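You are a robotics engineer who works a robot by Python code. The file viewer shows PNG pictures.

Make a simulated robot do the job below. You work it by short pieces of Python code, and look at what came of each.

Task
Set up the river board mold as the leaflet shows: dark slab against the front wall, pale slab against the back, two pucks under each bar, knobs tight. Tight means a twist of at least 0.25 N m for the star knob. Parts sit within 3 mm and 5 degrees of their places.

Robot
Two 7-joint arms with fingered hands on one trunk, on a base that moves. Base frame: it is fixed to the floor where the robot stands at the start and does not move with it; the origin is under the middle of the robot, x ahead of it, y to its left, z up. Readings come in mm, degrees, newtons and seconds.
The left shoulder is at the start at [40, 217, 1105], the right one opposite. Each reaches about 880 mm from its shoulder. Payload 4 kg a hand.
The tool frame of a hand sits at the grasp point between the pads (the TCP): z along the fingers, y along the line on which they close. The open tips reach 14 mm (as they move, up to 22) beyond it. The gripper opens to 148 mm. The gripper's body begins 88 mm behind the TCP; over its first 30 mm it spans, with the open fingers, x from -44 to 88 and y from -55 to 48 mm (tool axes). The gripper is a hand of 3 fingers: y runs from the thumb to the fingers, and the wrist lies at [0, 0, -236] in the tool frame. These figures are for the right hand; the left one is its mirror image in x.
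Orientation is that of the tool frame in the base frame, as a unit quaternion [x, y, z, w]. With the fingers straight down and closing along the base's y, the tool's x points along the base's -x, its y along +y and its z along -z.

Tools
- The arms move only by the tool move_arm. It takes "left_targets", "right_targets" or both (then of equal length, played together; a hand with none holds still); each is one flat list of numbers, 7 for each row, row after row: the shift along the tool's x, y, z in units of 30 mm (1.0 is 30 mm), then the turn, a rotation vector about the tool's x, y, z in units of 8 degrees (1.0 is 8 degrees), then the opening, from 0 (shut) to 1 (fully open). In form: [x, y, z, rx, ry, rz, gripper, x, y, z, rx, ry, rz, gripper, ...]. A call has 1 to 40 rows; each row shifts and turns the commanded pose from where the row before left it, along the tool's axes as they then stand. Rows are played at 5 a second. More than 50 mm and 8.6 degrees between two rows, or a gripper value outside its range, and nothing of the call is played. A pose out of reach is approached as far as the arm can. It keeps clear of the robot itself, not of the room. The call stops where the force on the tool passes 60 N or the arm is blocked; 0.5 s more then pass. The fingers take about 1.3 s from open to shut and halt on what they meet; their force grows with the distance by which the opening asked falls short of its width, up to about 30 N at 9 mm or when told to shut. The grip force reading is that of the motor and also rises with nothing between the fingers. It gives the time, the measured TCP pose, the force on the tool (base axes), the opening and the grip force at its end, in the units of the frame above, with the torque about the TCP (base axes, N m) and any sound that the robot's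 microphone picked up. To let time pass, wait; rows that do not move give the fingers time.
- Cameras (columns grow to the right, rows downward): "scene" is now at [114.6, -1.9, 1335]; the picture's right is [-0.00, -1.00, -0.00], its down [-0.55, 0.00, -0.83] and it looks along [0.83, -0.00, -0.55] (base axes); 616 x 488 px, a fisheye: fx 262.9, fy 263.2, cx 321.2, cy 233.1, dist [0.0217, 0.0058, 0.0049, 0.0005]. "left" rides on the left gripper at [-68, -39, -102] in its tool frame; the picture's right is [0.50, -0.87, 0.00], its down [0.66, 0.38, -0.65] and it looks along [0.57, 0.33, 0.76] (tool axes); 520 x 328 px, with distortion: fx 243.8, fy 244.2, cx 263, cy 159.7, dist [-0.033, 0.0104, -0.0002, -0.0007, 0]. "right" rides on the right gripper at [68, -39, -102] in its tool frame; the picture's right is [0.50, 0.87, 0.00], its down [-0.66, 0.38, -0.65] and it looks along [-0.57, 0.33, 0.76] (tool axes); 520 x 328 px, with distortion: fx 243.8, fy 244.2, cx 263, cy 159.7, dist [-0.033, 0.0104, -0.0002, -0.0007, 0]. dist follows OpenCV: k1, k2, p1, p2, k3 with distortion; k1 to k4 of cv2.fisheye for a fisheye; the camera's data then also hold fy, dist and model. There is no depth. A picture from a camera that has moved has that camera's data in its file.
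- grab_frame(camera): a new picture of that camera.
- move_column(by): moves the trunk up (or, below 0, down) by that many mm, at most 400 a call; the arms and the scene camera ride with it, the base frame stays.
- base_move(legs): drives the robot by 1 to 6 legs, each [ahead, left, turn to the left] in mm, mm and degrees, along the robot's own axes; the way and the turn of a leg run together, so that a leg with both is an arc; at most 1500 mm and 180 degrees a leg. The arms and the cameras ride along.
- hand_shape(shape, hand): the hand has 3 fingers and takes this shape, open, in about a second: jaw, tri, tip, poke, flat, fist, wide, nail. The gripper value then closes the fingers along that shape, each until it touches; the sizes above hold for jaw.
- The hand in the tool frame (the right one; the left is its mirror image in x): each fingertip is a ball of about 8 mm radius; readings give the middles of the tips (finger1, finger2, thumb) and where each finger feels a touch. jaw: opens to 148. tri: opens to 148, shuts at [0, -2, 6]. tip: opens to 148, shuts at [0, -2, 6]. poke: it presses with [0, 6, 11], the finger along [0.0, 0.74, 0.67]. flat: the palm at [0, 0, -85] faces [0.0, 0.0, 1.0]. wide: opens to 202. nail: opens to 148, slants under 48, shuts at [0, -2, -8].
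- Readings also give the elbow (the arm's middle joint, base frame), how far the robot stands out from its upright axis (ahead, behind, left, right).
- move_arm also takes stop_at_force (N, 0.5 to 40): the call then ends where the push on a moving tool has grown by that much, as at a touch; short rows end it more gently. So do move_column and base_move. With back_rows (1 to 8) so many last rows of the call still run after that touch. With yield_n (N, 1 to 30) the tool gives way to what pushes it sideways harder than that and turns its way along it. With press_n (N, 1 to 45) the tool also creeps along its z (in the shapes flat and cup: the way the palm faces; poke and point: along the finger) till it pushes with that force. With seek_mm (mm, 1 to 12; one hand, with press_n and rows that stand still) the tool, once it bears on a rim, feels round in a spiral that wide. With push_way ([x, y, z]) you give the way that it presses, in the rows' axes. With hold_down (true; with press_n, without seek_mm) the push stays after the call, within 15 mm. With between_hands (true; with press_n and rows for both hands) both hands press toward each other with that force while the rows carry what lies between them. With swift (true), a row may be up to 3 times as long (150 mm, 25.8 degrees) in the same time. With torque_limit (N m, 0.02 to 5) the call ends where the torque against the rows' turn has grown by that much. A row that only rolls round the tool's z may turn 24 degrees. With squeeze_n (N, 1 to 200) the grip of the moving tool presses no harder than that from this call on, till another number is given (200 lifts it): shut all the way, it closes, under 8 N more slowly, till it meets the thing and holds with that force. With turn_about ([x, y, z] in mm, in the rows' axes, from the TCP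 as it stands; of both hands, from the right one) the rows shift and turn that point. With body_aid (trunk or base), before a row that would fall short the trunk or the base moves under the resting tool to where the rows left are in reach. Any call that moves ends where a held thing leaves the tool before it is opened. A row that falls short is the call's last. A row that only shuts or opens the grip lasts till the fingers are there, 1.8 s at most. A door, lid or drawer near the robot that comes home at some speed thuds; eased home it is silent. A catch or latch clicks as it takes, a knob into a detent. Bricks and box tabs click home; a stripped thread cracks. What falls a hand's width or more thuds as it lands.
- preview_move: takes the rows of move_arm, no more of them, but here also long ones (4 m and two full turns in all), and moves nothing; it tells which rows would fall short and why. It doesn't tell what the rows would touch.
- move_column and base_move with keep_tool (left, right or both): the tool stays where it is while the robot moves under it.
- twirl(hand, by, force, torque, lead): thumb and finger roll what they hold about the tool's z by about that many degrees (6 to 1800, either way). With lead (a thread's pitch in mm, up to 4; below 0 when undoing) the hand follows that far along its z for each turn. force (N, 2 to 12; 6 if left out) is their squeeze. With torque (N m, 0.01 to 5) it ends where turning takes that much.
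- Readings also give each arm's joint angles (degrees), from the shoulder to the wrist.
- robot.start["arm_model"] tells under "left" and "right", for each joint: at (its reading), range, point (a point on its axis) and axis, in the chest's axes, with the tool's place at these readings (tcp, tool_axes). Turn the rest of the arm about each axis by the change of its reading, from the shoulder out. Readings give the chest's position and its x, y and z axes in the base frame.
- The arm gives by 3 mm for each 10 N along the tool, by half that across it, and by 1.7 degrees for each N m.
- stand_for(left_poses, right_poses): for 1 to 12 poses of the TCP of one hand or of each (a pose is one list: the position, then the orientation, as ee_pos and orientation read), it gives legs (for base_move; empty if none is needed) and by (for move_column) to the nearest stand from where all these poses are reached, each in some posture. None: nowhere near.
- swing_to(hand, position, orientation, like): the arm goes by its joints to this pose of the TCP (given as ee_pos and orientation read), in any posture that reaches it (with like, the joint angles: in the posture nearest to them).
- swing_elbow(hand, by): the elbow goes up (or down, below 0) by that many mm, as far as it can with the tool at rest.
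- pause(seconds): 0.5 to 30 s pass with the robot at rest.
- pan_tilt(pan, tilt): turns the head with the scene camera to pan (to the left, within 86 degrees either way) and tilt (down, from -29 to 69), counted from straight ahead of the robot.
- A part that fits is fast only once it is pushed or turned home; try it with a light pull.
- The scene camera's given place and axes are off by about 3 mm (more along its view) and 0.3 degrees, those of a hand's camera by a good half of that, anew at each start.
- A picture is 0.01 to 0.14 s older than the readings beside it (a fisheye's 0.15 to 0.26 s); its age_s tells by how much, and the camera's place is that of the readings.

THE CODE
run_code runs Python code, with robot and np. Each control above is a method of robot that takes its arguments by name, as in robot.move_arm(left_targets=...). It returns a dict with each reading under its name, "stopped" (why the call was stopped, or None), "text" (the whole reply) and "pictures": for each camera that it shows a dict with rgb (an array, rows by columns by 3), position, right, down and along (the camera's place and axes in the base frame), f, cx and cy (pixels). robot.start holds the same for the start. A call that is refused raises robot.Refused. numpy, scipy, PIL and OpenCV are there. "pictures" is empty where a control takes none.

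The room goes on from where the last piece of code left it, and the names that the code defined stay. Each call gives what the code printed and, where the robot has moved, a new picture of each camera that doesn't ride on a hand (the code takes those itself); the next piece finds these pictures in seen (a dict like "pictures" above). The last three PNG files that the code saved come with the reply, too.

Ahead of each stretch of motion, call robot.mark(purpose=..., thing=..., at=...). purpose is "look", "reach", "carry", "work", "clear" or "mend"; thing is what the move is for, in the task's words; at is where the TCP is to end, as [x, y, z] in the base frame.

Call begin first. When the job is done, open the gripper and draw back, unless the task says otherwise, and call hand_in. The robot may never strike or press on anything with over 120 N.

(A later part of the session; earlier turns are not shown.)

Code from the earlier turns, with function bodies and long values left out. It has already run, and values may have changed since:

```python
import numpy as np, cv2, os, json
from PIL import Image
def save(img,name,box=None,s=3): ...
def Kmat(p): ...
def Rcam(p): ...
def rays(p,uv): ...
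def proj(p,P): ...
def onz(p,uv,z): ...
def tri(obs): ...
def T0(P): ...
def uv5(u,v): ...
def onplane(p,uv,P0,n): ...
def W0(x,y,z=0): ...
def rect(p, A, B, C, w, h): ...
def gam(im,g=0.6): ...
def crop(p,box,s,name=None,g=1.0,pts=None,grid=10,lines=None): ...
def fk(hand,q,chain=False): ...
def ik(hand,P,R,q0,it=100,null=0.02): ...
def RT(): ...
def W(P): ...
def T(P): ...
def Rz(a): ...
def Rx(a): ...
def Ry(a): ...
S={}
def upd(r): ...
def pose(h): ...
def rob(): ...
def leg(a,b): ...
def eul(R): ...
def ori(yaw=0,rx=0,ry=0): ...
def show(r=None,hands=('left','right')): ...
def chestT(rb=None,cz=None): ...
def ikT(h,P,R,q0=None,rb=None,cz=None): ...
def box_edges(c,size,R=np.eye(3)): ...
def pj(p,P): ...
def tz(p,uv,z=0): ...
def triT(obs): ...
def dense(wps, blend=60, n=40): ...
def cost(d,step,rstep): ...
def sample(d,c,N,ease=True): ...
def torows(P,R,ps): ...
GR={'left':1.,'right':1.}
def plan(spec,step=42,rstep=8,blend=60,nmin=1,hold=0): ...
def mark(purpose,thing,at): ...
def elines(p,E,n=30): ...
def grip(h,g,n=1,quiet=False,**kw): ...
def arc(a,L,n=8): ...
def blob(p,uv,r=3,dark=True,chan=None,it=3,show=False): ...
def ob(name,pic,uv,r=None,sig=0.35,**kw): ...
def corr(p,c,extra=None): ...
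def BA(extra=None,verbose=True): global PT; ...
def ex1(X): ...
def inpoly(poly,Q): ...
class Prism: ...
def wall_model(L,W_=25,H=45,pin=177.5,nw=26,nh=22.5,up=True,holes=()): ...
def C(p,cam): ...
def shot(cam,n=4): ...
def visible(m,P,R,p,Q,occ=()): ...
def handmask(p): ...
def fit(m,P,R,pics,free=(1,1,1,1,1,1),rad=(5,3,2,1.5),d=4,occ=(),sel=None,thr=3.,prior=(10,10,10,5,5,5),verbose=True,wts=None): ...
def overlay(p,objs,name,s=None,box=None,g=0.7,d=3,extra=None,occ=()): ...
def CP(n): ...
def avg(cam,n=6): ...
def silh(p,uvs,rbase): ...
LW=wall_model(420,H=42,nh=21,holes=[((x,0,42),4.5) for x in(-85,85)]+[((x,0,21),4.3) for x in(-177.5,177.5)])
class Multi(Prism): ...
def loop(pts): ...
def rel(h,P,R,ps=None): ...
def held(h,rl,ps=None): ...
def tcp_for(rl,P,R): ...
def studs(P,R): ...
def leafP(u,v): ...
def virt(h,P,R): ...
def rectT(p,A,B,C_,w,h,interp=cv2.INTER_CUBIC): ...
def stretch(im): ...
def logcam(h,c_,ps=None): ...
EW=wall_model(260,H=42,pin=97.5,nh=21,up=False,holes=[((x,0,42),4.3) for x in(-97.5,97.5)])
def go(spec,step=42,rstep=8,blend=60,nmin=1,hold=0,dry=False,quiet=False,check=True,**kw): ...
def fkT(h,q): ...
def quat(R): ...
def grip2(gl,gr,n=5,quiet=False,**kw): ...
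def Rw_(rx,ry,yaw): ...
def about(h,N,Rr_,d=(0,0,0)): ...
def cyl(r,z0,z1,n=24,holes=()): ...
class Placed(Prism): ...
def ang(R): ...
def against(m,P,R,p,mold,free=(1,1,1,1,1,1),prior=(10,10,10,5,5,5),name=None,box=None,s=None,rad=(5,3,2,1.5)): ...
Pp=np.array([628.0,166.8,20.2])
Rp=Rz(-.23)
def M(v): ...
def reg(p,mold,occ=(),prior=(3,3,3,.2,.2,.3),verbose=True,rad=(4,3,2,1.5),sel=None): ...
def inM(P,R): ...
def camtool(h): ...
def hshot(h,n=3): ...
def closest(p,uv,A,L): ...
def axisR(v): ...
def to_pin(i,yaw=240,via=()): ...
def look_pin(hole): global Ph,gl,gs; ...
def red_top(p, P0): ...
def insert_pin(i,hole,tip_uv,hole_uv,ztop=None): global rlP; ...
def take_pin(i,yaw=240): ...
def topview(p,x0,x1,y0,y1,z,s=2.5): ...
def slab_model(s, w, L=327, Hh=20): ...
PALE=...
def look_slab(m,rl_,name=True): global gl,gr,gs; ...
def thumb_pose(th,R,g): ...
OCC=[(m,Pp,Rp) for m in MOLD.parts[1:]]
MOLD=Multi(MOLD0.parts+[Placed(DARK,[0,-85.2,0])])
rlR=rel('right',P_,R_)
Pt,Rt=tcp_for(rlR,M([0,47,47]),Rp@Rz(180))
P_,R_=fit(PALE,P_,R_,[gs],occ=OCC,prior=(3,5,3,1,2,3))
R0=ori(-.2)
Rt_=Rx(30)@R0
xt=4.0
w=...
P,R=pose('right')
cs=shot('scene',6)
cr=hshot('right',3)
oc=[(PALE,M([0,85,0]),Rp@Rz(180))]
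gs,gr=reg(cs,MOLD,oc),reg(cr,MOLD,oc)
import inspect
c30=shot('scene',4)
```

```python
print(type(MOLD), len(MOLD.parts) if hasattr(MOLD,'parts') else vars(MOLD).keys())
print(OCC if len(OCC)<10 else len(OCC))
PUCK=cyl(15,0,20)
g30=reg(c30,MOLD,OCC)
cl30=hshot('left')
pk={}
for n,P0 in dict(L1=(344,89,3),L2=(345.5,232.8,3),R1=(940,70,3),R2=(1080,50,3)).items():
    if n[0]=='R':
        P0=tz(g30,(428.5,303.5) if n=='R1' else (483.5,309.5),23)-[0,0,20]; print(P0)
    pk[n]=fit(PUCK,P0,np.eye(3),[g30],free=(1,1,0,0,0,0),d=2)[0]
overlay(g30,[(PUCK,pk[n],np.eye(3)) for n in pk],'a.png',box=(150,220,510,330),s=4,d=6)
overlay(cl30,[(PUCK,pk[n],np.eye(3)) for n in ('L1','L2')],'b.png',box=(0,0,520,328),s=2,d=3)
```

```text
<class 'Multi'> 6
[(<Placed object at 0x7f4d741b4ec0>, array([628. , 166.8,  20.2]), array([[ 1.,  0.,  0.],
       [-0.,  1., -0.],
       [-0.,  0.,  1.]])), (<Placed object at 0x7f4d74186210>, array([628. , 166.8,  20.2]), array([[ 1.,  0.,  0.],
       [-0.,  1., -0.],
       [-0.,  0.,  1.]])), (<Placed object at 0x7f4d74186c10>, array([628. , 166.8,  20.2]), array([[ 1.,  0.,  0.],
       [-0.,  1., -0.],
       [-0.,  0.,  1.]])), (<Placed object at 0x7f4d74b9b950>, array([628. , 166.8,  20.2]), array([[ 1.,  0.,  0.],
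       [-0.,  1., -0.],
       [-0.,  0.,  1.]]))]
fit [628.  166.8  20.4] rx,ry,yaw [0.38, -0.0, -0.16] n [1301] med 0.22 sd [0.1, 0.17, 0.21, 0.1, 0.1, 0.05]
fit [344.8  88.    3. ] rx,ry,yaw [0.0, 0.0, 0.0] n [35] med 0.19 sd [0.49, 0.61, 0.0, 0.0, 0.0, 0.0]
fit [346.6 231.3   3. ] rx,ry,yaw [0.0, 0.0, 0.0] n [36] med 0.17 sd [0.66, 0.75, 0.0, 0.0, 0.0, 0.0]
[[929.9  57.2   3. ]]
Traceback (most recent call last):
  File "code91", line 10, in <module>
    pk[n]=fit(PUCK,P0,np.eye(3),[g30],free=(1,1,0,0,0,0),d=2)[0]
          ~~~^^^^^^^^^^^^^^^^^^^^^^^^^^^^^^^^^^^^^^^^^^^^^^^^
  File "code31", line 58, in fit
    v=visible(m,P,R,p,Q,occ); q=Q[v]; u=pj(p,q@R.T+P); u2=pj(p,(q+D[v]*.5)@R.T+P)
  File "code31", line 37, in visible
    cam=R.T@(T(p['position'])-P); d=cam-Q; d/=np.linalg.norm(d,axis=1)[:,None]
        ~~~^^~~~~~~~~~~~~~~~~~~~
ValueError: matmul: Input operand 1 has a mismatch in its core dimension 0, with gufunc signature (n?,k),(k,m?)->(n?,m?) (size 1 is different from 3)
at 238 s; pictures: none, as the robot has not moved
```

```python
for n,uv in dict(R1=(428.5,301.5),R2=(483.5,308.5)).items():
    P0=tz(g30,uv,23)[0]-[0,0,20]; print(P0)
    pk[n]=fit(PUCK,P0,np.eye(3),[g30],free=(1,1,0,0,0,0),d=2)[0]
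overlay(g30,[(PUCK,pk[n],np.eye(3)) for n in ('R1','R2')],'a.png',box=(410,280,510,330),s=10,d=4)
overlay(cl30,[(PUCK,pk[n],np.eye(3)) for n in ('L1','L2')],'b.png',box=(0,0,520,328),s=2,d=3)
for n in ('L1','L2'):
    fit(PUCK,pk[n],np.eye(3),[cl30],free=(1,1,0,0,0,0),d=2)
    fit(PUCK,pk[n],np.eye(3),[cl30,g30],free=(1,1,1,0,0,0),d=2)
```

```text
[930.9  62.    3. ]
fit [933.5  59.1   3. ] rx,ry,yaw [0.0, 0.0, 0.0] n [36] med 0.19 sd [0.55, 0.64, 0.0, 0.0, 0.0, 0.0]
[1070.1   33.1    3. ]
fit [1073.6   32.6    3. ] rx,ry,yaw [0.0, 0.0, 0.0] n [36] med 0.22 sd [0.5, 0.53, 0.0, 0.0, 0.0, 0.0]
fit [343.8  86.6   3. ] rx,ry,yaw [0.0, 0.0, 0.0] n [25] med 0.57 sd [0.48, 0.28, 0.0, 0.0, 0.0, 0.0]
fit [344.5  88.1   2.9] rx,ry,yaw [0.0, 0.0, 0.0] n [27, 35] med 0.24 sd [0.26, 0.32, 0.55, 0.0, 0.0, 0.0]
fit [358.4 246.4   3. ] rx,ry,yaw [0.0, 0.0, 0.0] n [2] med 0.19 sd [0.85, 3.18, 0.0, 0.0, 0.0, 0.0]
fit [352.5 224.3  12.3] rx,ry,yaw [0.0, 0.0, 0.0] n [3, 36] med 0.14 sd [0.5, 0.61, 0.92, 0.0, 0.0, 0.0]
at 238 s; pictures: a.png, b.png
```

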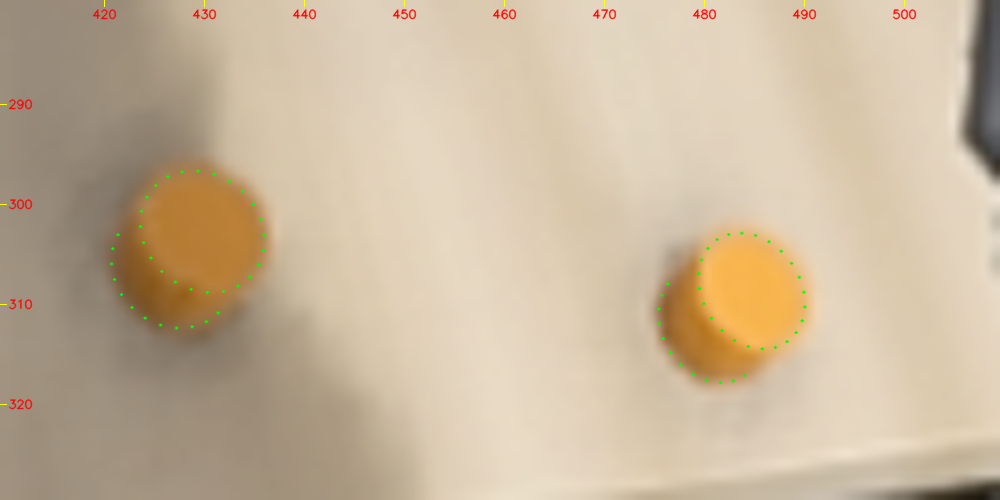

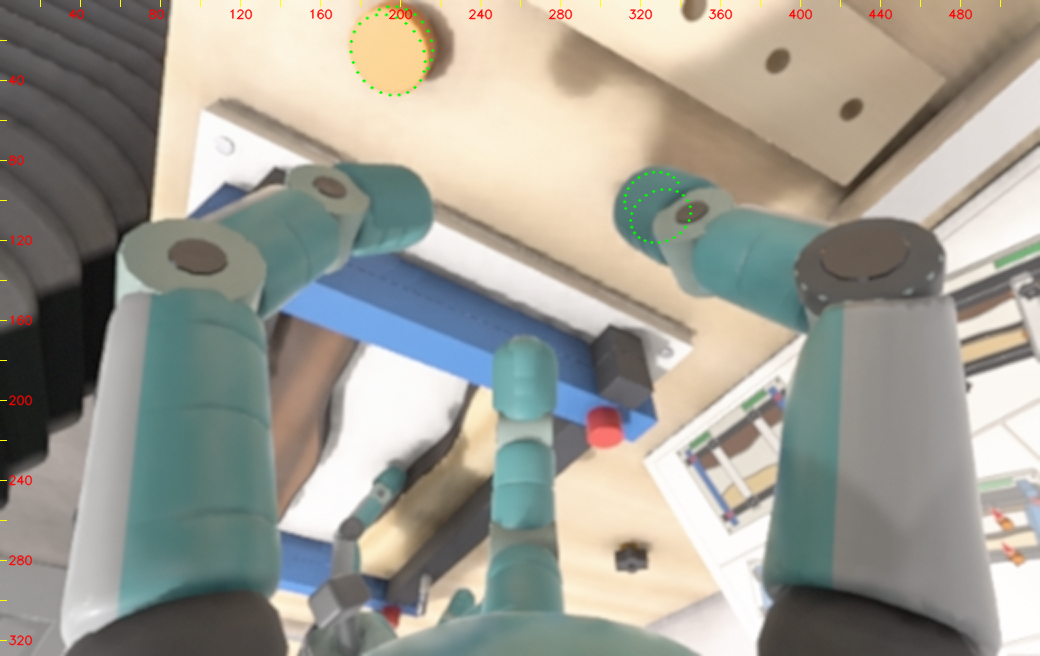

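```python
print(S['left_fingertips'],S['left_opening'])
Pl,Rl=pose('left')
def ray_tool(p,uv,h):
    Pt,Rt=pose(h); o=T(p['position']); q=tz(p,uv,-100)[0]; d=q-o; d/=np.linalg.norm(d)
    return Rt.T@(o-Pt),Rt.T@d
def onplane(p,uv,h,az,off):
    o,d=ray_tool(p,uv,h); e=np.array([np.cos(np.radians(az)),np.sin(np.radians(az)),0]); n=np.array([-e[1],e[0],0])
    if n@o<0: n=-n
    t=(off-n@o)/(n@d); X=o+t*d; return round(X@e,1),round(X[2],1)
for off in (7,9,11):
    print(off,[onplane(cl30,uv,'left',-90,off) for uv in [(346,106),(431,128)]],[onplane(cl30,uv,'left',150,off) for uv in [(164.5,93.5),(99,128)]])
crop(c30,(120,170,200,270),9,'a.png',0.8)
```

```text
[[-29.1, 17.2, 5.8], [30.6, 17.5, 5.9], [-0.5, -33.9, 5.4]] 52.7
7 [(np.float64(43.5), np.float64(-12.5)), (np.float64(61.4), np.float64(-41.9))] [(np.float64(50.1), np.float64(-8.2)), (np.float64(59.8), np.float64(-40.8))]
9 [(np.float64(43.3), np.float64(-15.5)), (np.float64(60.6), np.float64(-43.9))] [(np.float64(49.7), np.float64(-11.4)), (np.float64(59.1), np.float64(-42.9))]
11 [(np.float64(43.1), np.float64(-18.6)), (np.float64(59.8), np.float64(-45.9))] [(np.float64(49.3), np.float64(-14.6)), (np.float64(58.3), np.float64(-44.9))]
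at 238 s; pictures: a.png
```

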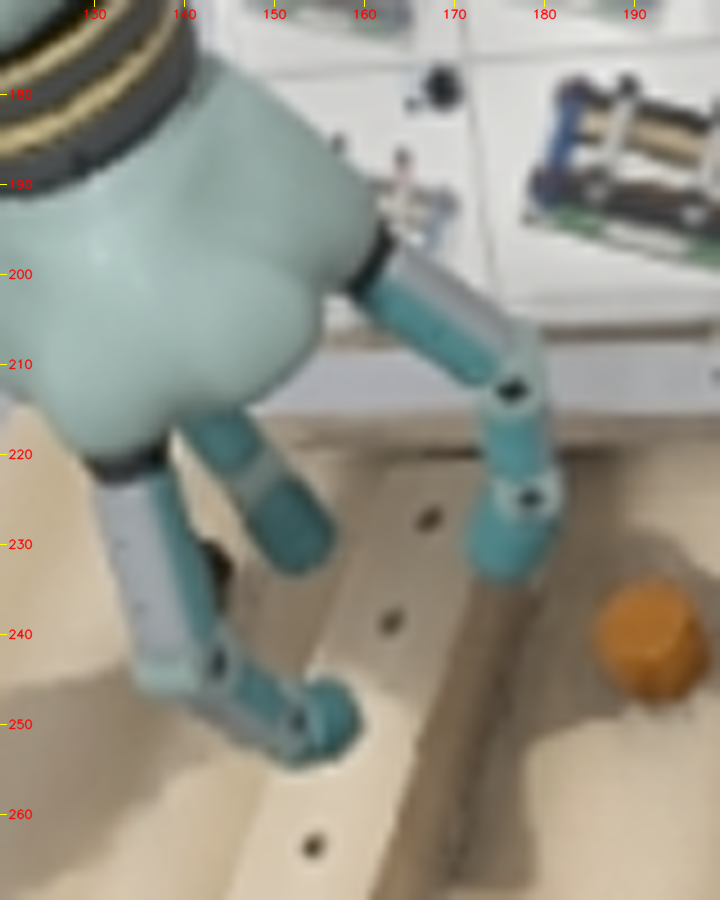

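```python
def box_(x0,x1,y0,y1,z0,z1): return Prism(np.array([[x0,y0],[x1,y0],[x1,y1],[x0,y1]],float),(0,1),z0,z1,())
MOLD2=MOLD
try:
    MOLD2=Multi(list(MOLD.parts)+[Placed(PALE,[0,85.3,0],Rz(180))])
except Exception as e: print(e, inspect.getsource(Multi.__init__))
Qm=MOLD2.pts(2)[0]; print(Qm.min(0),Qm.max(0)); print(LW.pts(2)[0].min(0),LW.pts(2)[0].max(0),EW.pts(2)[0].min(0),EW.pts(2)[0].max(0))
blk=np.array([tz(g30,uv,38)[0] for uv in [(146,272),(162,273),(178,221),(165,222)]]); print(blk)
print([tz(cl30,uv,38)[0] for uv in [(423,93),(473,40),(270,2)]])
stp=np.array([[sx*85+4*np.cos(a),sy*97.5+4*np.sin(a),z] for sx in(-1,1) for sy in(-1,1) for a in np.arange(0,6.28,.8) for z in range(42,79,3)])
hd=np.concatenate([m.pts(2)[0]@R.T+P for m,P,R in OCC])
OB=dict(mold=Qm@Rp.T+Pp,stud=stp@Rp.T+Pp,pins=hd,block=box_(250,297,108,292,3,38).pts(2)[0])
def fingers(P,R,r):
    out=[]
    for az in(30,150,270):
        e=np.array([np.cos(np.radians(az)),np.sin(np.radians(az)),0]); z=np.array([0,0,1.])
        ch=[e*r+6*z,e*(r+13)-13*z,e*(60+.65*(r-34.6))-43*z,e*36-88*z]; rad=[8,9,11,12]
        for i in range(3):
            for t in np.linspace(0,1,8): out.append(np.r_[P+R@(ch[i]*(1-t)+ch[i+1]*t),rad[i]*(1-t)+rad[i+1]*t])
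    return np.array(out)
from scipy.spatial import cKDTree
def clear(P,R,r,ob=None):
    F=fingers(np.array(P,float),R,r); return {k:round(float((cKDTree(v).query(F[:,:3])[0]-F[:,3]).min()),1) for k,v in (ob or OB).items()}
def lean(yaw,az,t): # hand leans toward azimuth az by t
    return Rz(az)@Ry(t)@Rz(-az)@ori(yaw)
def gp(C,R): return np.array(C,float)-R@[0,0,6]
for t in(0,8,12):
    R=lean(240,270,t); print('place',t,[clear(gp(M([-85,62.5,z]),R),R,r)['mold'] for z in(34,36) for r in(23,27)])
for n,yws in(('L1',(240,255,270,285)),('L2',(195,210,225))):
    for y in yws:
        for nm,az in(('back',y+30),('front',y-90)):
            R=lean(y,az,10); print(n,y,nm,clear(gp(pk[n]+[0,0,14.5],R),R,33))
for h,x,opts in(('left',-85,((-1,180),(1,240))),('right',85,((-1,180),(-1,300),(1,120),(1,240)))):
    for sy,y in opts:
        R=lean(y,90 if sy<0 else 270,10); print(h,sy,y,ikT(h,gp(M([x,sy*62.5,35]),R),R,None if h=='left' else [100,-60,-60,-90,0,0,0])[:3])
print(S['right_joint angles'],S['left_joint angles'])
print([j['range'] for j in robot.start['arm_model']['right']['joints']] if 'joints' in robot.start['arm_model']['right'] else robot.start['arm_model']['right'])
```

```text
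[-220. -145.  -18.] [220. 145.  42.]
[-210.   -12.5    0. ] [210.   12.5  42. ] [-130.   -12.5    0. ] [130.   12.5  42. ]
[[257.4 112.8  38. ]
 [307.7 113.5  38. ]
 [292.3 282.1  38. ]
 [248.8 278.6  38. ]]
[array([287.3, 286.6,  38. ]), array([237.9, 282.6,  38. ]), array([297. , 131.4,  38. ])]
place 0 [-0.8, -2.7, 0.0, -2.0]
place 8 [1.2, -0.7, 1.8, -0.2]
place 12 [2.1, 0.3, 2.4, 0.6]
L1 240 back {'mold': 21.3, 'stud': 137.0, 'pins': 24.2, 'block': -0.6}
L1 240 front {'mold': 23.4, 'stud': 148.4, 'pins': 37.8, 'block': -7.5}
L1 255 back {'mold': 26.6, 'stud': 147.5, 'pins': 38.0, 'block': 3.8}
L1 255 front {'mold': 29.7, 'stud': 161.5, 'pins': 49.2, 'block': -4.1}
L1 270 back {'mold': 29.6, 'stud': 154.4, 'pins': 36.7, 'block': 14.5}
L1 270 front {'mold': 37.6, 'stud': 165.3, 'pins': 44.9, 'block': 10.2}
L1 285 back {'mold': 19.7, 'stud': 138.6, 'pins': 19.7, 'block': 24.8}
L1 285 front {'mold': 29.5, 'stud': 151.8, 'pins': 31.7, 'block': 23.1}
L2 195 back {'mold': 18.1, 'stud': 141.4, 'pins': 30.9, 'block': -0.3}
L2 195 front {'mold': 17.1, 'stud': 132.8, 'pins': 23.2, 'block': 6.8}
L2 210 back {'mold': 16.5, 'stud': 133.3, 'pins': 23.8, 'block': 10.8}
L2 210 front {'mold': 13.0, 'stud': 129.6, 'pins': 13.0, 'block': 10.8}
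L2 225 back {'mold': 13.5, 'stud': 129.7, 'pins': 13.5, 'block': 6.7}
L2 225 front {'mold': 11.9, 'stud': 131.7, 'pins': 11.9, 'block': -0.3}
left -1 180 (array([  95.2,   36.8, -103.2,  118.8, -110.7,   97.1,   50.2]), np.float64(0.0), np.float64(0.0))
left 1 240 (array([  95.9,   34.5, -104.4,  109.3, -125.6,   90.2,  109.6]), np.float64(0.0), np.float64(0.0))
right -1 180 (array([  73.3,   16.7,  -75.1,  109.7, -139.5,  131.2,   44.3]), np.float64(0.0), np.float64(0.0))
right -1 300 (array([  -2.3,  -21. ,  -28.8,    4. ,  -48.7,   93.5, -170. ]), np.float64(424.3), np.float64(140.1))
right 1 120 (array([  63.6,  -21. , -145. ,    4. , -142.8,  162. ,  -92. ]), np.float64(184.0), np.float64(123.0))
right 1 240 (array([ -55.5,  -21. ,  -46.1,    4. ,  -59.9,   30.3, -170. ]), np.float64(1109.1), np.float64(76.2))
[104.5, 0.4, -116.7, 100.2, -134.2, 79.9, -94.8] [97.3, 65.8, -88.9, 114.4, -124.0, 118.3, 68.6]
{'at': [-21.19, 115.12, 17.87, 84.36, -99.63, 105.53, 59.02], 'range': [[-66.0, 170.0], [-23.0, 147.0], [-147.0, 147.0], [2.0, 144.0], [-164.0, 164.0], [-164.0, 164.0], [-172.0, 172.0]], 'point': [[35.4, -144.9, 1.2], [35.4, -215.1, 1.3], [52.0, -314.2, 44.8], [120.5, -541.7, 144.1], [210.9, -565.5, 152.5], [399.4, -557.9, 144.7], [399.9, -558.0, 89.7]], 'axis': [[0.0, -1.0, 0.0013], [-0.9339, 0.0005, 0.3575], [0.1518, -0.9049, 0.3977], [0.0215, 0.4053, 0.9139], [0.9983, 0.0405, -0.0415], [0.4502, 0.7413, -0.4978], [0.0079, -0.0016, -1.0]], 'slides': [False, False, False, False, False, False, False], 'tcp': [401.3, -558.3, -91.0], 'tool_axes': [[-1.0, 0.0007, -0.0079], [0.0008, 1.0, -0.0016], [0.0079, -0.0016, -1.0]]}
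at 238 s; pictures: none, as the robot has not moved
```

```python
OB['block']=Prism(np.array([[254,108],[303,110],[291,288],[240,284]],float),(0,1),3,38,()).pts(2)[0]
pk['L1']=np.array([344.5,88.1,3]); pk['L2']=np.array([346.2,231.8,3])
LEAN=6
RL1=lean(270,300,LEAN); RR1=lean(240,150,LEAN)
print(clear(gp(pk['L1']+[0,0,15],RL1),RL1,32),clear(gp(pk['R1']+[0,0,15],RR1),RR1,32))
P0,R0=pose('right')
sp={'right':[(P0+[0,-10,3],R0,.84,.4),(P0+[0,-14,50],R0,.84),(np.array([660,235,175]),ori(350,12),.84),(np.array([830,130,170]),ori(290),.9),(gp(pk['R1']+[0,0,105],RR1),RR1,1.)],
    'left':[(gp(pk['L1']+[0,0,70],RL1),RL1,.33)]}
pl=go(sp,dry=True)
print([min(clear(P,R,8+74*g).values()) for P,R,g in pl['right']])
print([min(clear(P,R,8+74*g).values()) for P,R,g in pl['left']])
```

```text
{'mold': 32.4, 'stud': 155.5, 'pins': 37.0, 'block': 14.5} {'mold': 31.3, 'stud': 152.7, 'pins': 31.3, 'block': 565.6}
20 rows: every row is in reach
left fingertips at the last pose, as now bent (base frame): [[993.0, -515.0, 928.0], [1021.0, -464.0, 934.0], [962.0, -465.0, 934.0]]
right fingertips at the last pose, as now bent (base frame): [[1561.0, -789.0, 968.0], [1456.0, -852.0, 967.0], [1453.0, -727.0, 958.0]]
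[4.5, 23.3, 38.8, 52.6, 63.4, 77.9, 82.0, 70.1, 67.8, 70.4, 69.4, 70.2, 73.0, 75.8, 73.3, 64.1, 53.9, 46.5, 41.2, 41.2]
[87.5, 84.3, 81.2, 78.1, 75.0, 71.8, 68.7, 65.6, 62.4, 59.3, 56.1, 53.0, 49.9, 46.7, 43.8, 41.2, 39.1, 37.4, 36.3, 35.9]
at 238 s; pictures: scene
```

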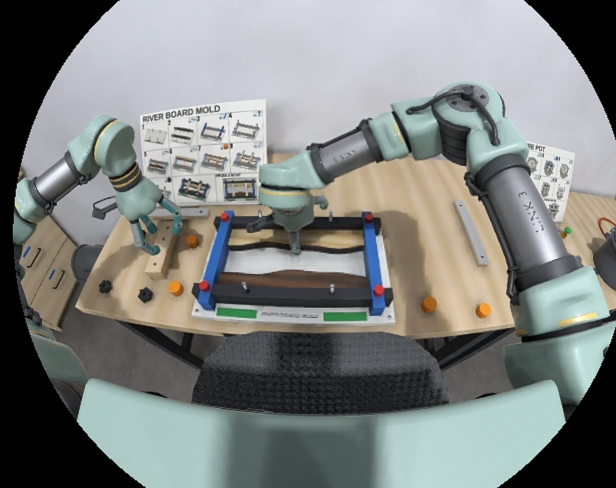

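```python
mark('clear','pale slab',P0+[0,-14,60])
go({'right':[(P0+[0,-10,3],R0,.84,.4),(P0+[0,-14,60],R0,.84)]},quiet=True)
mark('reach','pucks',gp(pk['R1']+[0,0,15],RR1))
go({'right':[(np.array([680,225,175]),ori(345,12),.84),(np.array([830,130,170]),ori(290),.9),(gp(pk['R1']+[0,0,95],RR1),RR1,1.)],
    'left':[(gp(pk['L1']+[0,0,55],RL1),RL1,.33)]},quiet=True)
r=upd(robot.hand_shape(shape='tip',hand='right')); GR['right']=1; show(r)
c31=shot('scene'); hl=hshot('left'); hr=hshot('right')
g31=reg(c31,MOLD2,OCC)
a=overlay(hl,[(PUCK,pk['L1'],np.eye(3))],None,box=(0,0,520,328),s=2); b=overlay(hr,[(PUCK,pk[n],np.eye(3)) for n in('R1','R2')],None,box=(0,0,520,328),s=2)
Image.fromarray(np.vstack([a,b])).save('a.png')
overlay(g31,[(MOLD2,Pp,Rp)],'b.png',box=(180,190,410,335),s=5,d=8,occ=OCC)
```

```text
stopped: None t 245.0
left T [349.1  87.2  62.5] rx,ry,yaw [  5.1   2.8 -90. ] F [ 0.2 -0.2 -0.9] M [-0.01, -0.02, 0.0] open 50.1 grip 0.0
   q [81.2, 73.7, -85.4, 133.9, -135.0, 107.8, 115.5] elbow [ 134.6 -100.5  306.8] tips [[-28.2, 15.9, 6.4], [28.4, 15.9, 5.1], [-0.3, -32.9, 6.2]]
right T [931.4  59.3 102.9] rx,ry,yaw [  -3.    -5.1 -120. ] F [-0.2 -1.1 -0.4] M [-0.03, -0.01, -0.02] open 146.1 grip 0.1
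   q [105.0, 52.3, -105.5, 138.1, -116.8, 104.2, -8.4] elbow [1181.5   11.1  380.5] tips [[70.8, 40.2, 6.6], [-71.0, 40.7, 5.8], [0.2, -82.1, 5.1]]
fit [628.  167.   20.6] rx,ry,yaw [0.58, -0.03, -0.18] n [1537] med 0.23 sd [0.1, 0.16, 0.21, 0.09, 0.09, 0.05]
at 245 s; pictures: scene, a.png, b.png
```

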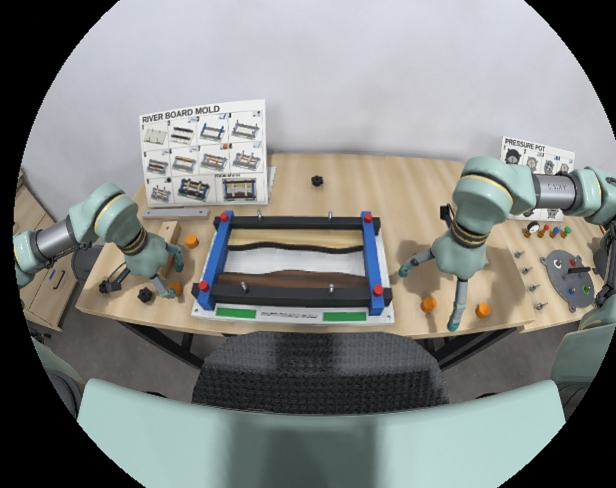

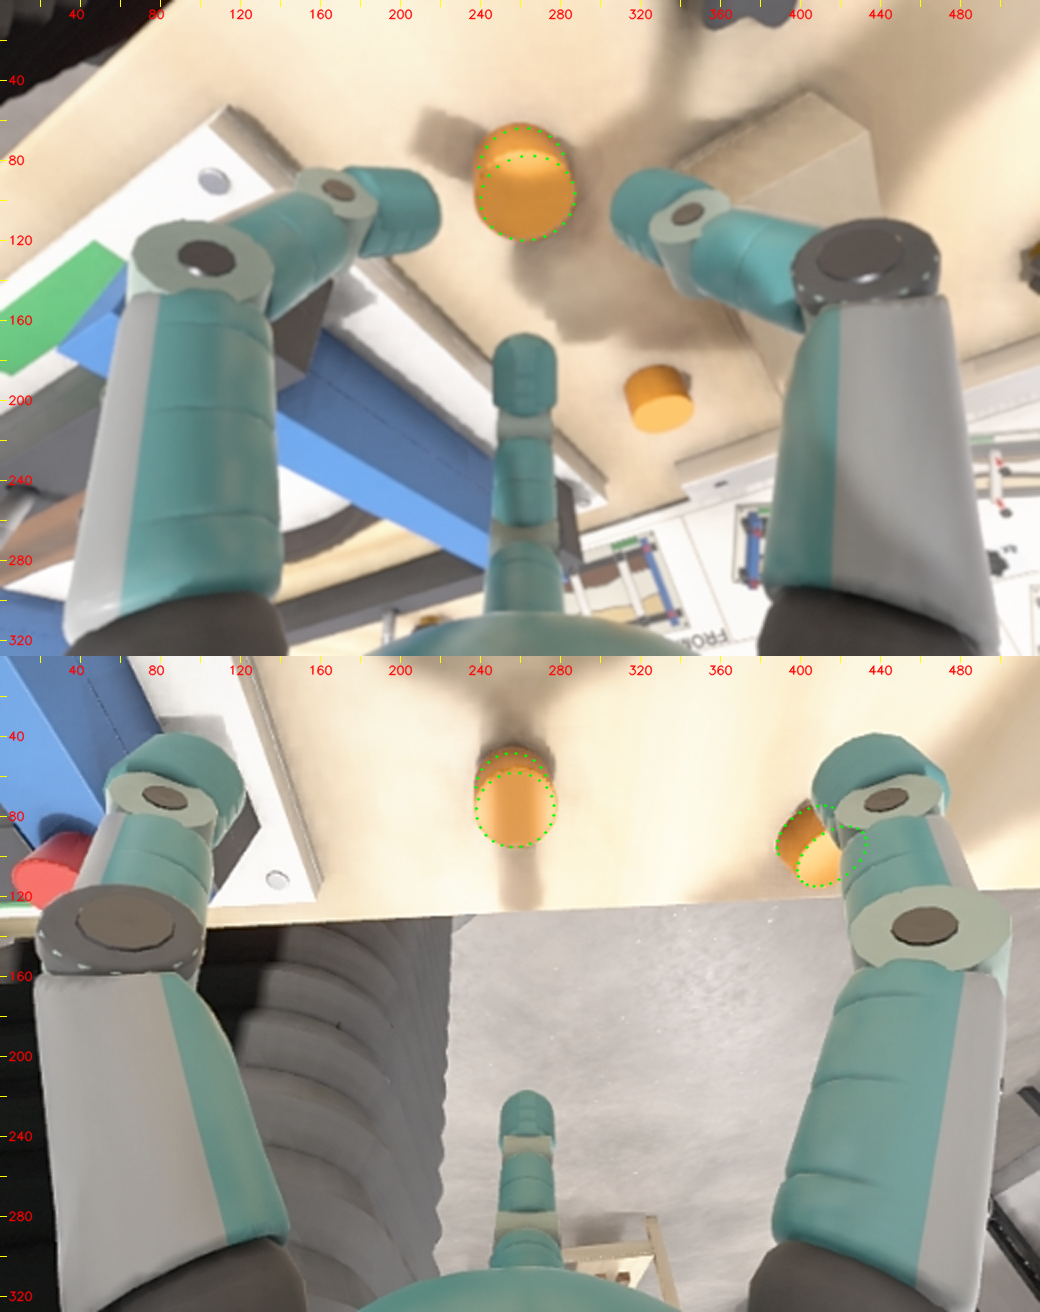

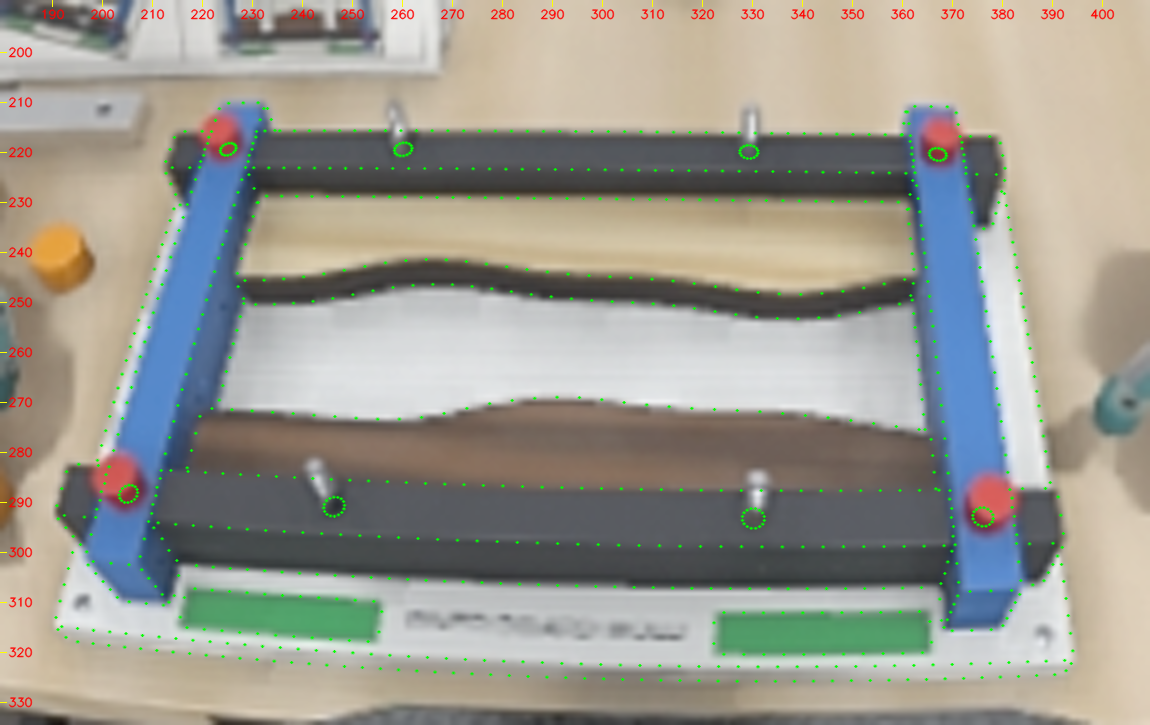

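```python
for r_,h_ in((15,20),(15,24),(16,22),(16,24),(16,26),(17,24)):
    m=cyl(r_,0,h_); print(r_,h_)
    a1=fit(m,pk['L1'],np.eye(3),[hl,g30],free=(1,1,1,0,0,0),d=1.5)[0]
    a2=fit(m,pk['R1'],np.eye(3),[hr,g31],free=(1,1,1,0,0,0),d=1.5)[0]
m=cyl(16,0,22)
a1=fit(m,pk['L1'],np.eye(3),[hl],free=(1,1,0,0,0,0),d=1.5)[0]; a2=fit(m,pk['R1'],np.eye(3),[hr],free=(1,1,0,0,0,0),d=1.5)[0]
a=overlay(hl,[(m,a1,np.eye(3))],None,box=(220,50,300,130),s=8,g=1.5); b=overlay(hr,[(m,a2,np.eye(3))],None,box=(220,30,300,110),s=8,g=1.5)
Image.fromarray(np.hstack([a,b])).save('a.png')
```

```text
15 20
fit [344.8  85.2   4.5] rx,ry,yaw [0.0, 0.0, 0.0] n [67, 69] med 0.45 sd [0.2, 0.27, 0.59, 0.0, 0.0, 0.0]
fit [932.9  59.7   3.4] rx,ry,yaw [0.0, 0.0, 0.0] n [65, 70] med 0.41 sd [0.19, 0.26, 0.5, 0.0, 0.0, 0.0]
15 24
fit [344.9  86.9   0.3] rx,ry,yaw [0.0, 0.0, 0.0] n [59, 70] med 0.27 sd [0.15, 0.23, 0.4, 0.0, 0.0, 0.0]
fit [934.1  60.1   0.3] rx,ry,yaw [0.0, 0.0, 0.0] n [69, 69] med 0.22 sd [0.22, 0.19, 0.43, 0.0, 0.0, 0.0]
16 22
fit [344.9  87.    0.7] rx,ry,yaw [0.0, 0.0, 0.0] n [70, 70] med 0.41 sd [0.15, 0.28, 0.52, 0.0, 0.0, 0.0]
fit [933.8  60.    1.4] rx,ry,yaw [0.0, 0.0, 0.0] n [70, 70] med 0.29 sd [0.13, 0.19, 0.42, 0.0, 0.0, 0.0]
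16 24
fit [344.9  86.9  -1.2] rx,ry,yaw [0.0, 0.0, 0.0] n [66, 62] med 0.38 sd [0.15, 0.3, 0.51, 0.0, 0.0, 0.0]
fit [933.9  60.1  -0.5] rx,ry,yaw [0.0, 0.0, 0.0] n [70, 70] med 0.33 sd [0.13, 0.23, 0.48, 0.0, 0.0, 0.0]
16 26
fit [344.9  86.8  -3.2] rx,ry,yaw [0.0, 0.0, 0.0] n [62, 55] med 0.31 sd [0.16, 0.29, 0.51, 0.0, 0.0, 0.0]
fit [933.9  60.1  -2.5] rx,ry,yaw [0.0, 0.0, 0.0] n [69, 68] med 0.35 sd [0.14, 0.23, 0.48, 0.0, 0.0, 0.0]
17 24
fit [344.9  89.8  -2.8] rx,ry,yaw [0.0, 0.0, 0.0] n [51, 54] med 0.53 sd [0.21, 0.29, 0.65, 0.0, 0.0, 0.0]
fit [933.9  60.3  -2.8] rx,ry,yaw [0.0, 0.0, 0.0] n [61, 55] med 0.52 sd [0.2, 0.32, 0.54, 0.0, 0.0, 0.0]
fit [344.7  85.8   3. ] rx,ry,yaw [0.0, 0.0, 0.0] n [70] med 0.62 sd [0.16, 0.16, 0.0, 0.0, 0.0, 0.0]
fit [933.7  60.6   3. ] rx,ry,yaw [0.0, 0.0, 0.0] n [69] med 0.31 sd [0.13, 0.15, 0.0, 0.0, 0.0, 0.0]
at 245 s; pictures: a.png
```

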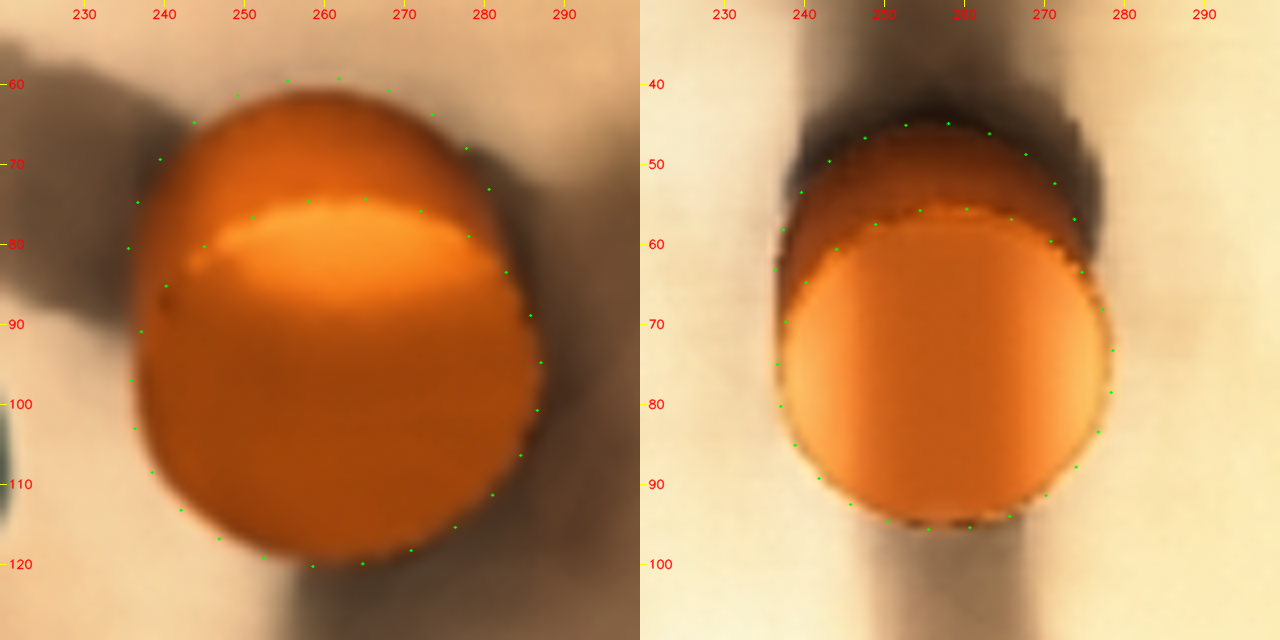

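```python
PUCK=cyl(15,0,23)
pk['L1']=np.array([344.8,86.8,2.5]); pk['R1']=np.array([933.8,60.2,2.5])
GH=17.0
mark('reach','pucks',gp(pk['R1']+[0,0,GH],RR1))
go({'right':[(gp(pk['R1']+[0,0,GH+35],RR1),RR1,.4,.45),(gp(pk['R1']+[0,0,GH],RR1),RR1,.32,.45)],
    'left':[(gp(pk['L1']+[0,0,GH],RL1),RL1,.32)]},quiet=True,hold=1)
show()
grip2(0,0,n=4,squeeze_n=12)
hl=hshot('left'); hr=hshot('right')
a1=fit(PUCK,pk['L1'],np.eye(3),[hl],free=(1,1,0,0,0,0),d=1.5)[0]; a2=fit(PUCK,pk['R1'],np.eye(3),[hr],free=(1,1,0,0,0,0),d=1.5)[0]
a=overlay(hl,[(PUCK,a1,np.eye(3))],None,box=(180,60,340,210),s=4); b=overlay(hr,[(PUCK,a2,np.eye(3))],None,box=(180,60,340,210),s=4)
Image.fromarray(np.hstack([a,b])).save('a.png')
```

```text
left T [343.6  86.8  27.5] rx,ry,yaw [  5.1   2.8 -90. ] F [-0.1 -0.2 -0.3] M [-0.01, -0.02, 0.01] open 48.3 grip 0.2
   q [75.7, 73.9, -86.9, 132.8, -138.1, 102.1, 117.8] elbow [ 137.  -108.7  294. ] tips [[-28.2, 15.9, 6.4], [28.4, 15.9, 5.1], [0.5, -31.7, 5.9]]
right T [935.1  60.7  26. ] rx,ry,yaw [  -3.    -5.1 -120. ] F [-0.7 -0.8 -0.8] M [0.01, 0.02, -0.04] open 47.6 grip 14.0
   q [94.4, 51.7, -110.7, 136.2, -128.0, 97.8, -4.8] elbow [1178.8   19.7  336.2] tips [[20.2, 11.2, 3.2], [-19.4, 12.8, 2.7], [-0.5, -31.2, 5.7]]
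stopped: None t 249.0
  > left_mean force [0.02, 0.03, 0.18]
  > left_touch [[-12.4, 8.4, 5.9], [15.4, 8.6, 4.9], [0.3, -15.6, 4.6]]
  > right_mean force [-0.01, 0.04, 0.04]
  > right_touch [[13.0, 5.6, 4.9], [-12.6, 5.7, 5.1], [-0.4, -20.2, 6.0]]
  > left joints allow a turn about the tool's z of [300.0, -60.0]
  > right joints allow a turn about the tool's z of [210.0, -180.0]
left T [342.9  86.7  25.5] rx,ry,yaw [  5.1   2.8 -90. ] F [-0.3  1.1 -0.7] M [-0.0, 0.01, -0.01] open 29.6 grip 11.8
   q [75.6, 73.9, -86.9, 132.6, -138.0, 102.0, 117.7] elbow [ 136.5 -106.3  296.4] tips [[-18.0, 9.3, 5.3], [19.1, 10.8, 5.2], [0.0, -20.5, 4.9]]
right T [935.1  60.8  26.2] rx,ry,yaw [  -3.    -5.1 -120. ] F [-0.1  0.8  0.2] M [0.02, 0.0, 0.02] open 32.0 grip 11.9
   q [94.4, 51.7, -110.7, 136.2, -128.0, 97.8, -4.8] elbow [1178.8   19.7  336.2] tips [[16.3, 9.0, 5.0], [-15.1, 10.0, 5.9], [-0.1, -24.4, 4.3]]
fit [342.2  86.4   2.5] rx,ry,yaw [0.0, 0.0, 0.0] n [40] med 0.31 sd [0.14, 0.2, 0.0, 0.0, 0.0, 0.0]
fit [931.5  61.2   2.5] rx,ry,yaw [0.0, 0.0, 0.0] n [46] med 0.28 sd [0.16, 0.16, 0.0, 0.0, 0.0, 0.0]
at 249 s; pictures: scene, a.png
```

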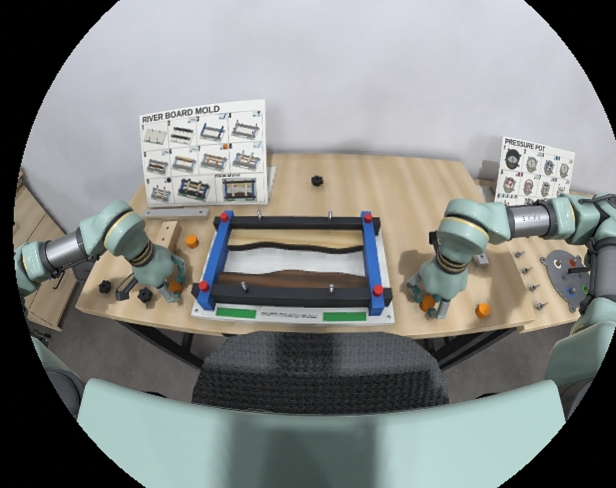

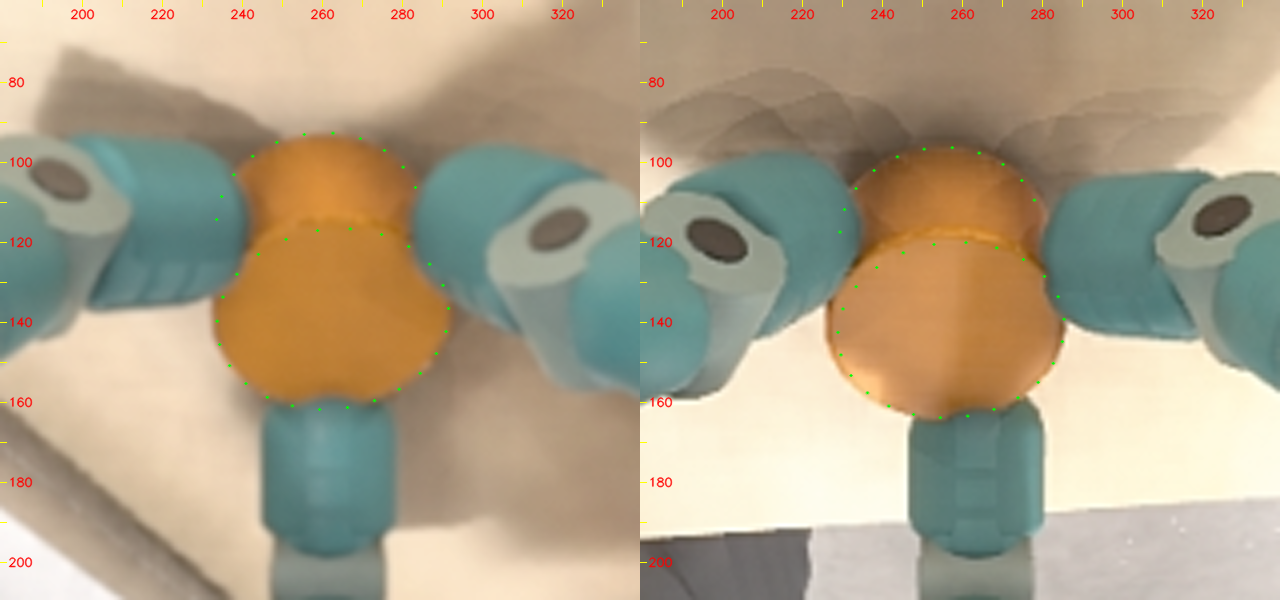

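```python
def puckrel(h,ht=GH):
    tp=np.array(S[h+'_fingertips']); A=2*(tp[1:,:2]-tp[0,:2]); b=(tp[1:,:2]**2).sum(1)-(tp[0,:2]**2).sum(); c=np.linalg.solve(A,b)
    return c,np.linalg.norm(tp[:,:2]-c,axis=1).mean()
print(puckrel('left'),puckrel('right'))
RLp={'left':rel('left',a1,np.eye(3)),'right':rel('right',a2,np.eye(3))}
print(RLp['left'][0],RLp['right'][0])
def ptc(h,P,yaw): return tcp_for(RLp[h],np.array(P,float),Rz(yaw))
tl=M([-85,62.5,20]); tr=M([85,-62.5,20])
sp={'left':[(*ptc('left',a1+[0,0,50],0),0),(*ptc('left',a1+[25,25,105],-5),0),(*ptc('left',tl+[-35,-25,65],-25),0),(*ptc('left',tl+[0,-1,35],-30),0),(*ptc('left',tl+[0,0,12],-30),0,.5)],
    'right':[(*ptc('right',a2+[0,0,50],0),0),(*ptc('right',a2+[-25,20,110],-10),0),(*ptc('right',tr+[40,20,72],-50),0),(*ptc('right',tr+[0,3,38],-60),0),(*ptc('right',tr+[0,0,12],-60),0,.5)]}
pl=go(sp,dry=True)
for h in pl: print([min(clear(P,R,22).values()) for P,R,g in pl[h]]); print([round(float(min(cKDTree(v).query(PUCK.pts(3)[0]+held(h,RLp[h],(P,R))[0])[0].min() for v in OB.values()))) for P,R,g in pl[h]])
print(min(cKDTree(fingers(a[0],a[1],22)[:,:3]).query(fingers(b[0],b[1],22)[:,:3])[0].min() for a,b in zip(pl['left'],pl['right'])))
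```

```text
(array([0.9, 0.4]), np.float64(20.925150169467663)) (array([ 0.2, -3.8]), np.float64(20.592609735505576))
[-2.4  0.4 22.9] [-1.4 -5.7 23.2]
12 rows: every row is in reach
left fingertips at the last pose, as now bent (base frame): [[1224.0, -470.0, 928.0], [1256.0, -452.0, 931.0], [1223.0, -435.0, 931.0]]
right fingertips at the last pose, as now bent (base frame): [[1326.0, -667.0, 929.0], [1297.0, -652.0, 929.0], [1328.0, -629.0, 925.0]]
[19.6, 36.0, 54.2, 58.5, 57.1, 51.0, 50.6, 53.6, 35.4, 19.8, 12.1, 5.7]
[31, 36, 54, 57, 49, 44, 44, 44, 43, 21, 8, 12]
[43.1, 60.2, 70.0, 69.4, 63.6, 58.0, 57.8, 55.6, 35.7, 16.2, 12.5, 3.7]
[69, 75, 68, 61, 52, 50, 50, 50, 44, 22, 9, 13]
156.07352885962123
at 249 s; pictures: scene
```

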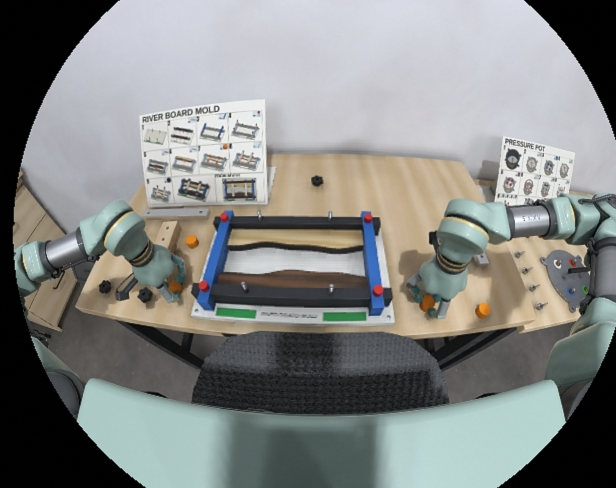

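```python
mark('carry','pucks',ptc('right',tr,-60)[0])
go(sp,step=34)
def look2(models):
    c=shot('scene'); out={}
    occ=list(OCC)+[(m,P,R) for m,P,R in models]
    g=reg(c,MOLD2,occ); out['scene']=g
    for h in('left','right'):
        out[h+'0']=hshot(h); out[h]=reg(out[h+'0'],MOLD2,occ,prior=(3,3,3,.3,.3,.3))
    return out
hp={h:held(h,RLp[h]) for h in RLp}
v=look2([(PUCK,*hp[h]) for h in hp])
ims=[]; fp={}
for h in hp:
    print(h,'pred',inM(*hp[h]))
    fp[h]=fit(PUCK,hp[h][0],np.eye(3),[v[h],v['scene']],free=(1,1,1,0,0,0),d=1.5,occ=[(MOLD2,Pp,Rp)])
    print(inM(*fp[h]))
    ims.append(overlay(v[h],[(PUCK,*fp[h]),(MOLD2,Pp,Rp)],None,box=(0,0,520,328),s=2,occ=[(PUCK,*fp[h])]))
Image.fromarray(np.vstack(ims)).save('a.png')
overlay(v['scene'],[(PUCK,*fp[h]) for h in hp],'b.png',box=(200,190,400,320),s=6,occ=[(MOLD2,Pp,Rp)])
```

```text
stopped: None t 252.7
  > left_touch [[-12.8, 7.6, 5.9], [15.1, 7.9, 4.4], [0.6, -16.7, 5.1]]
  > right_touch [[11.9, 6.3, 5.1], [-13.0, 5.7, 4.8], [-1.2, -19.1, 5.7]]
  > left joints allow a turn about the tool's z of [280.0, -100.0]
  > right joints allow a turn about the tool's z of [140.0, -240.0]
left T [543.8 231.3  76.5] rx,ry,yaw [   6.     0.1 -119.7] F [-0.2 -0.3 -0.3] M [0.0, -0.02, -0.01] open 29.6 grip 12.3
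   q [86.2, 35.1, -86.7, 106.7, -134.1, 109.5, 96.2] elbow [291.6  82.  308.9] tips [[-18.0, 9.3, 5.3], [19.1, 10.8, 5.2], [0.0, -20.5, 4.9]]
right T [712.7  97.8  74.9] rx,ry,yaw [  -6.    -0.  -179.8] F [ 0.5  0.1 -0.1] M [-0.01, 0.05, 0.02] open 32.0 grip 12.1
   q [89.3, 17.8, -91.5, 115.7, -119.4, 106.4, 64.1] elbow [992.8 126.2 318.8] tips [[16.3, 9.0, 5.0], [-17.3, 9.6, 5.1], [-0.1, -24.4, 4.3]]
fit [627.9 166.8  20.3] rx,ry,yaw [0.28, 0.01, -0.14] n [1244] med 0.21 sd [0.1, 0.16, 0.23, 0.1, 0.1, 0.05]
fit [626.4 166.6  22.4] rx,ry,yaw [-0.14, -0.26, -0.45] n [359] med 0.23 sd [0.11, 0.06, 0.1, 0.09, 0.04, 0.04]
fit [629.  166.8  21.4] rx,ry,yaw [0.13, 0.22, -0.57] n [415] med 0.33 sd [0.12, 0.06, 0.12, 0.08, 0.05, 0.04]
left pred (array([-85.4,  64.3,  33.3]), array([  0.1,   0.2, -29.3]))
fit [544.3 231.6  51.6] rx,ry,yaw [0.0, 0.0, 0.0] n [38, 27] med 0.23 sd [0.23, 0.25, 0.41, 0.0, 0.0, 0.0]
(array([-83.9,  64.5,  31.4]), array([0. , 0. , 0.2]))
right pred (array([ 83.6, -65.4,  31. ]), array([ -0.1,  -0.1, -59.4]))
fit [711.8 102.8  52.2] rx,ry,yaw [0.0, 0.0, 0.0] n [42, 18] med 0.36 sd [0.27, 0.26, 0.46, 0.0, 0.0, 0.0]
(array([ 84.1, -63.6,  32. ]), array([0. , 0. , 0.2]))
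at 253 s; pictures: scene, a.png, b.png
```

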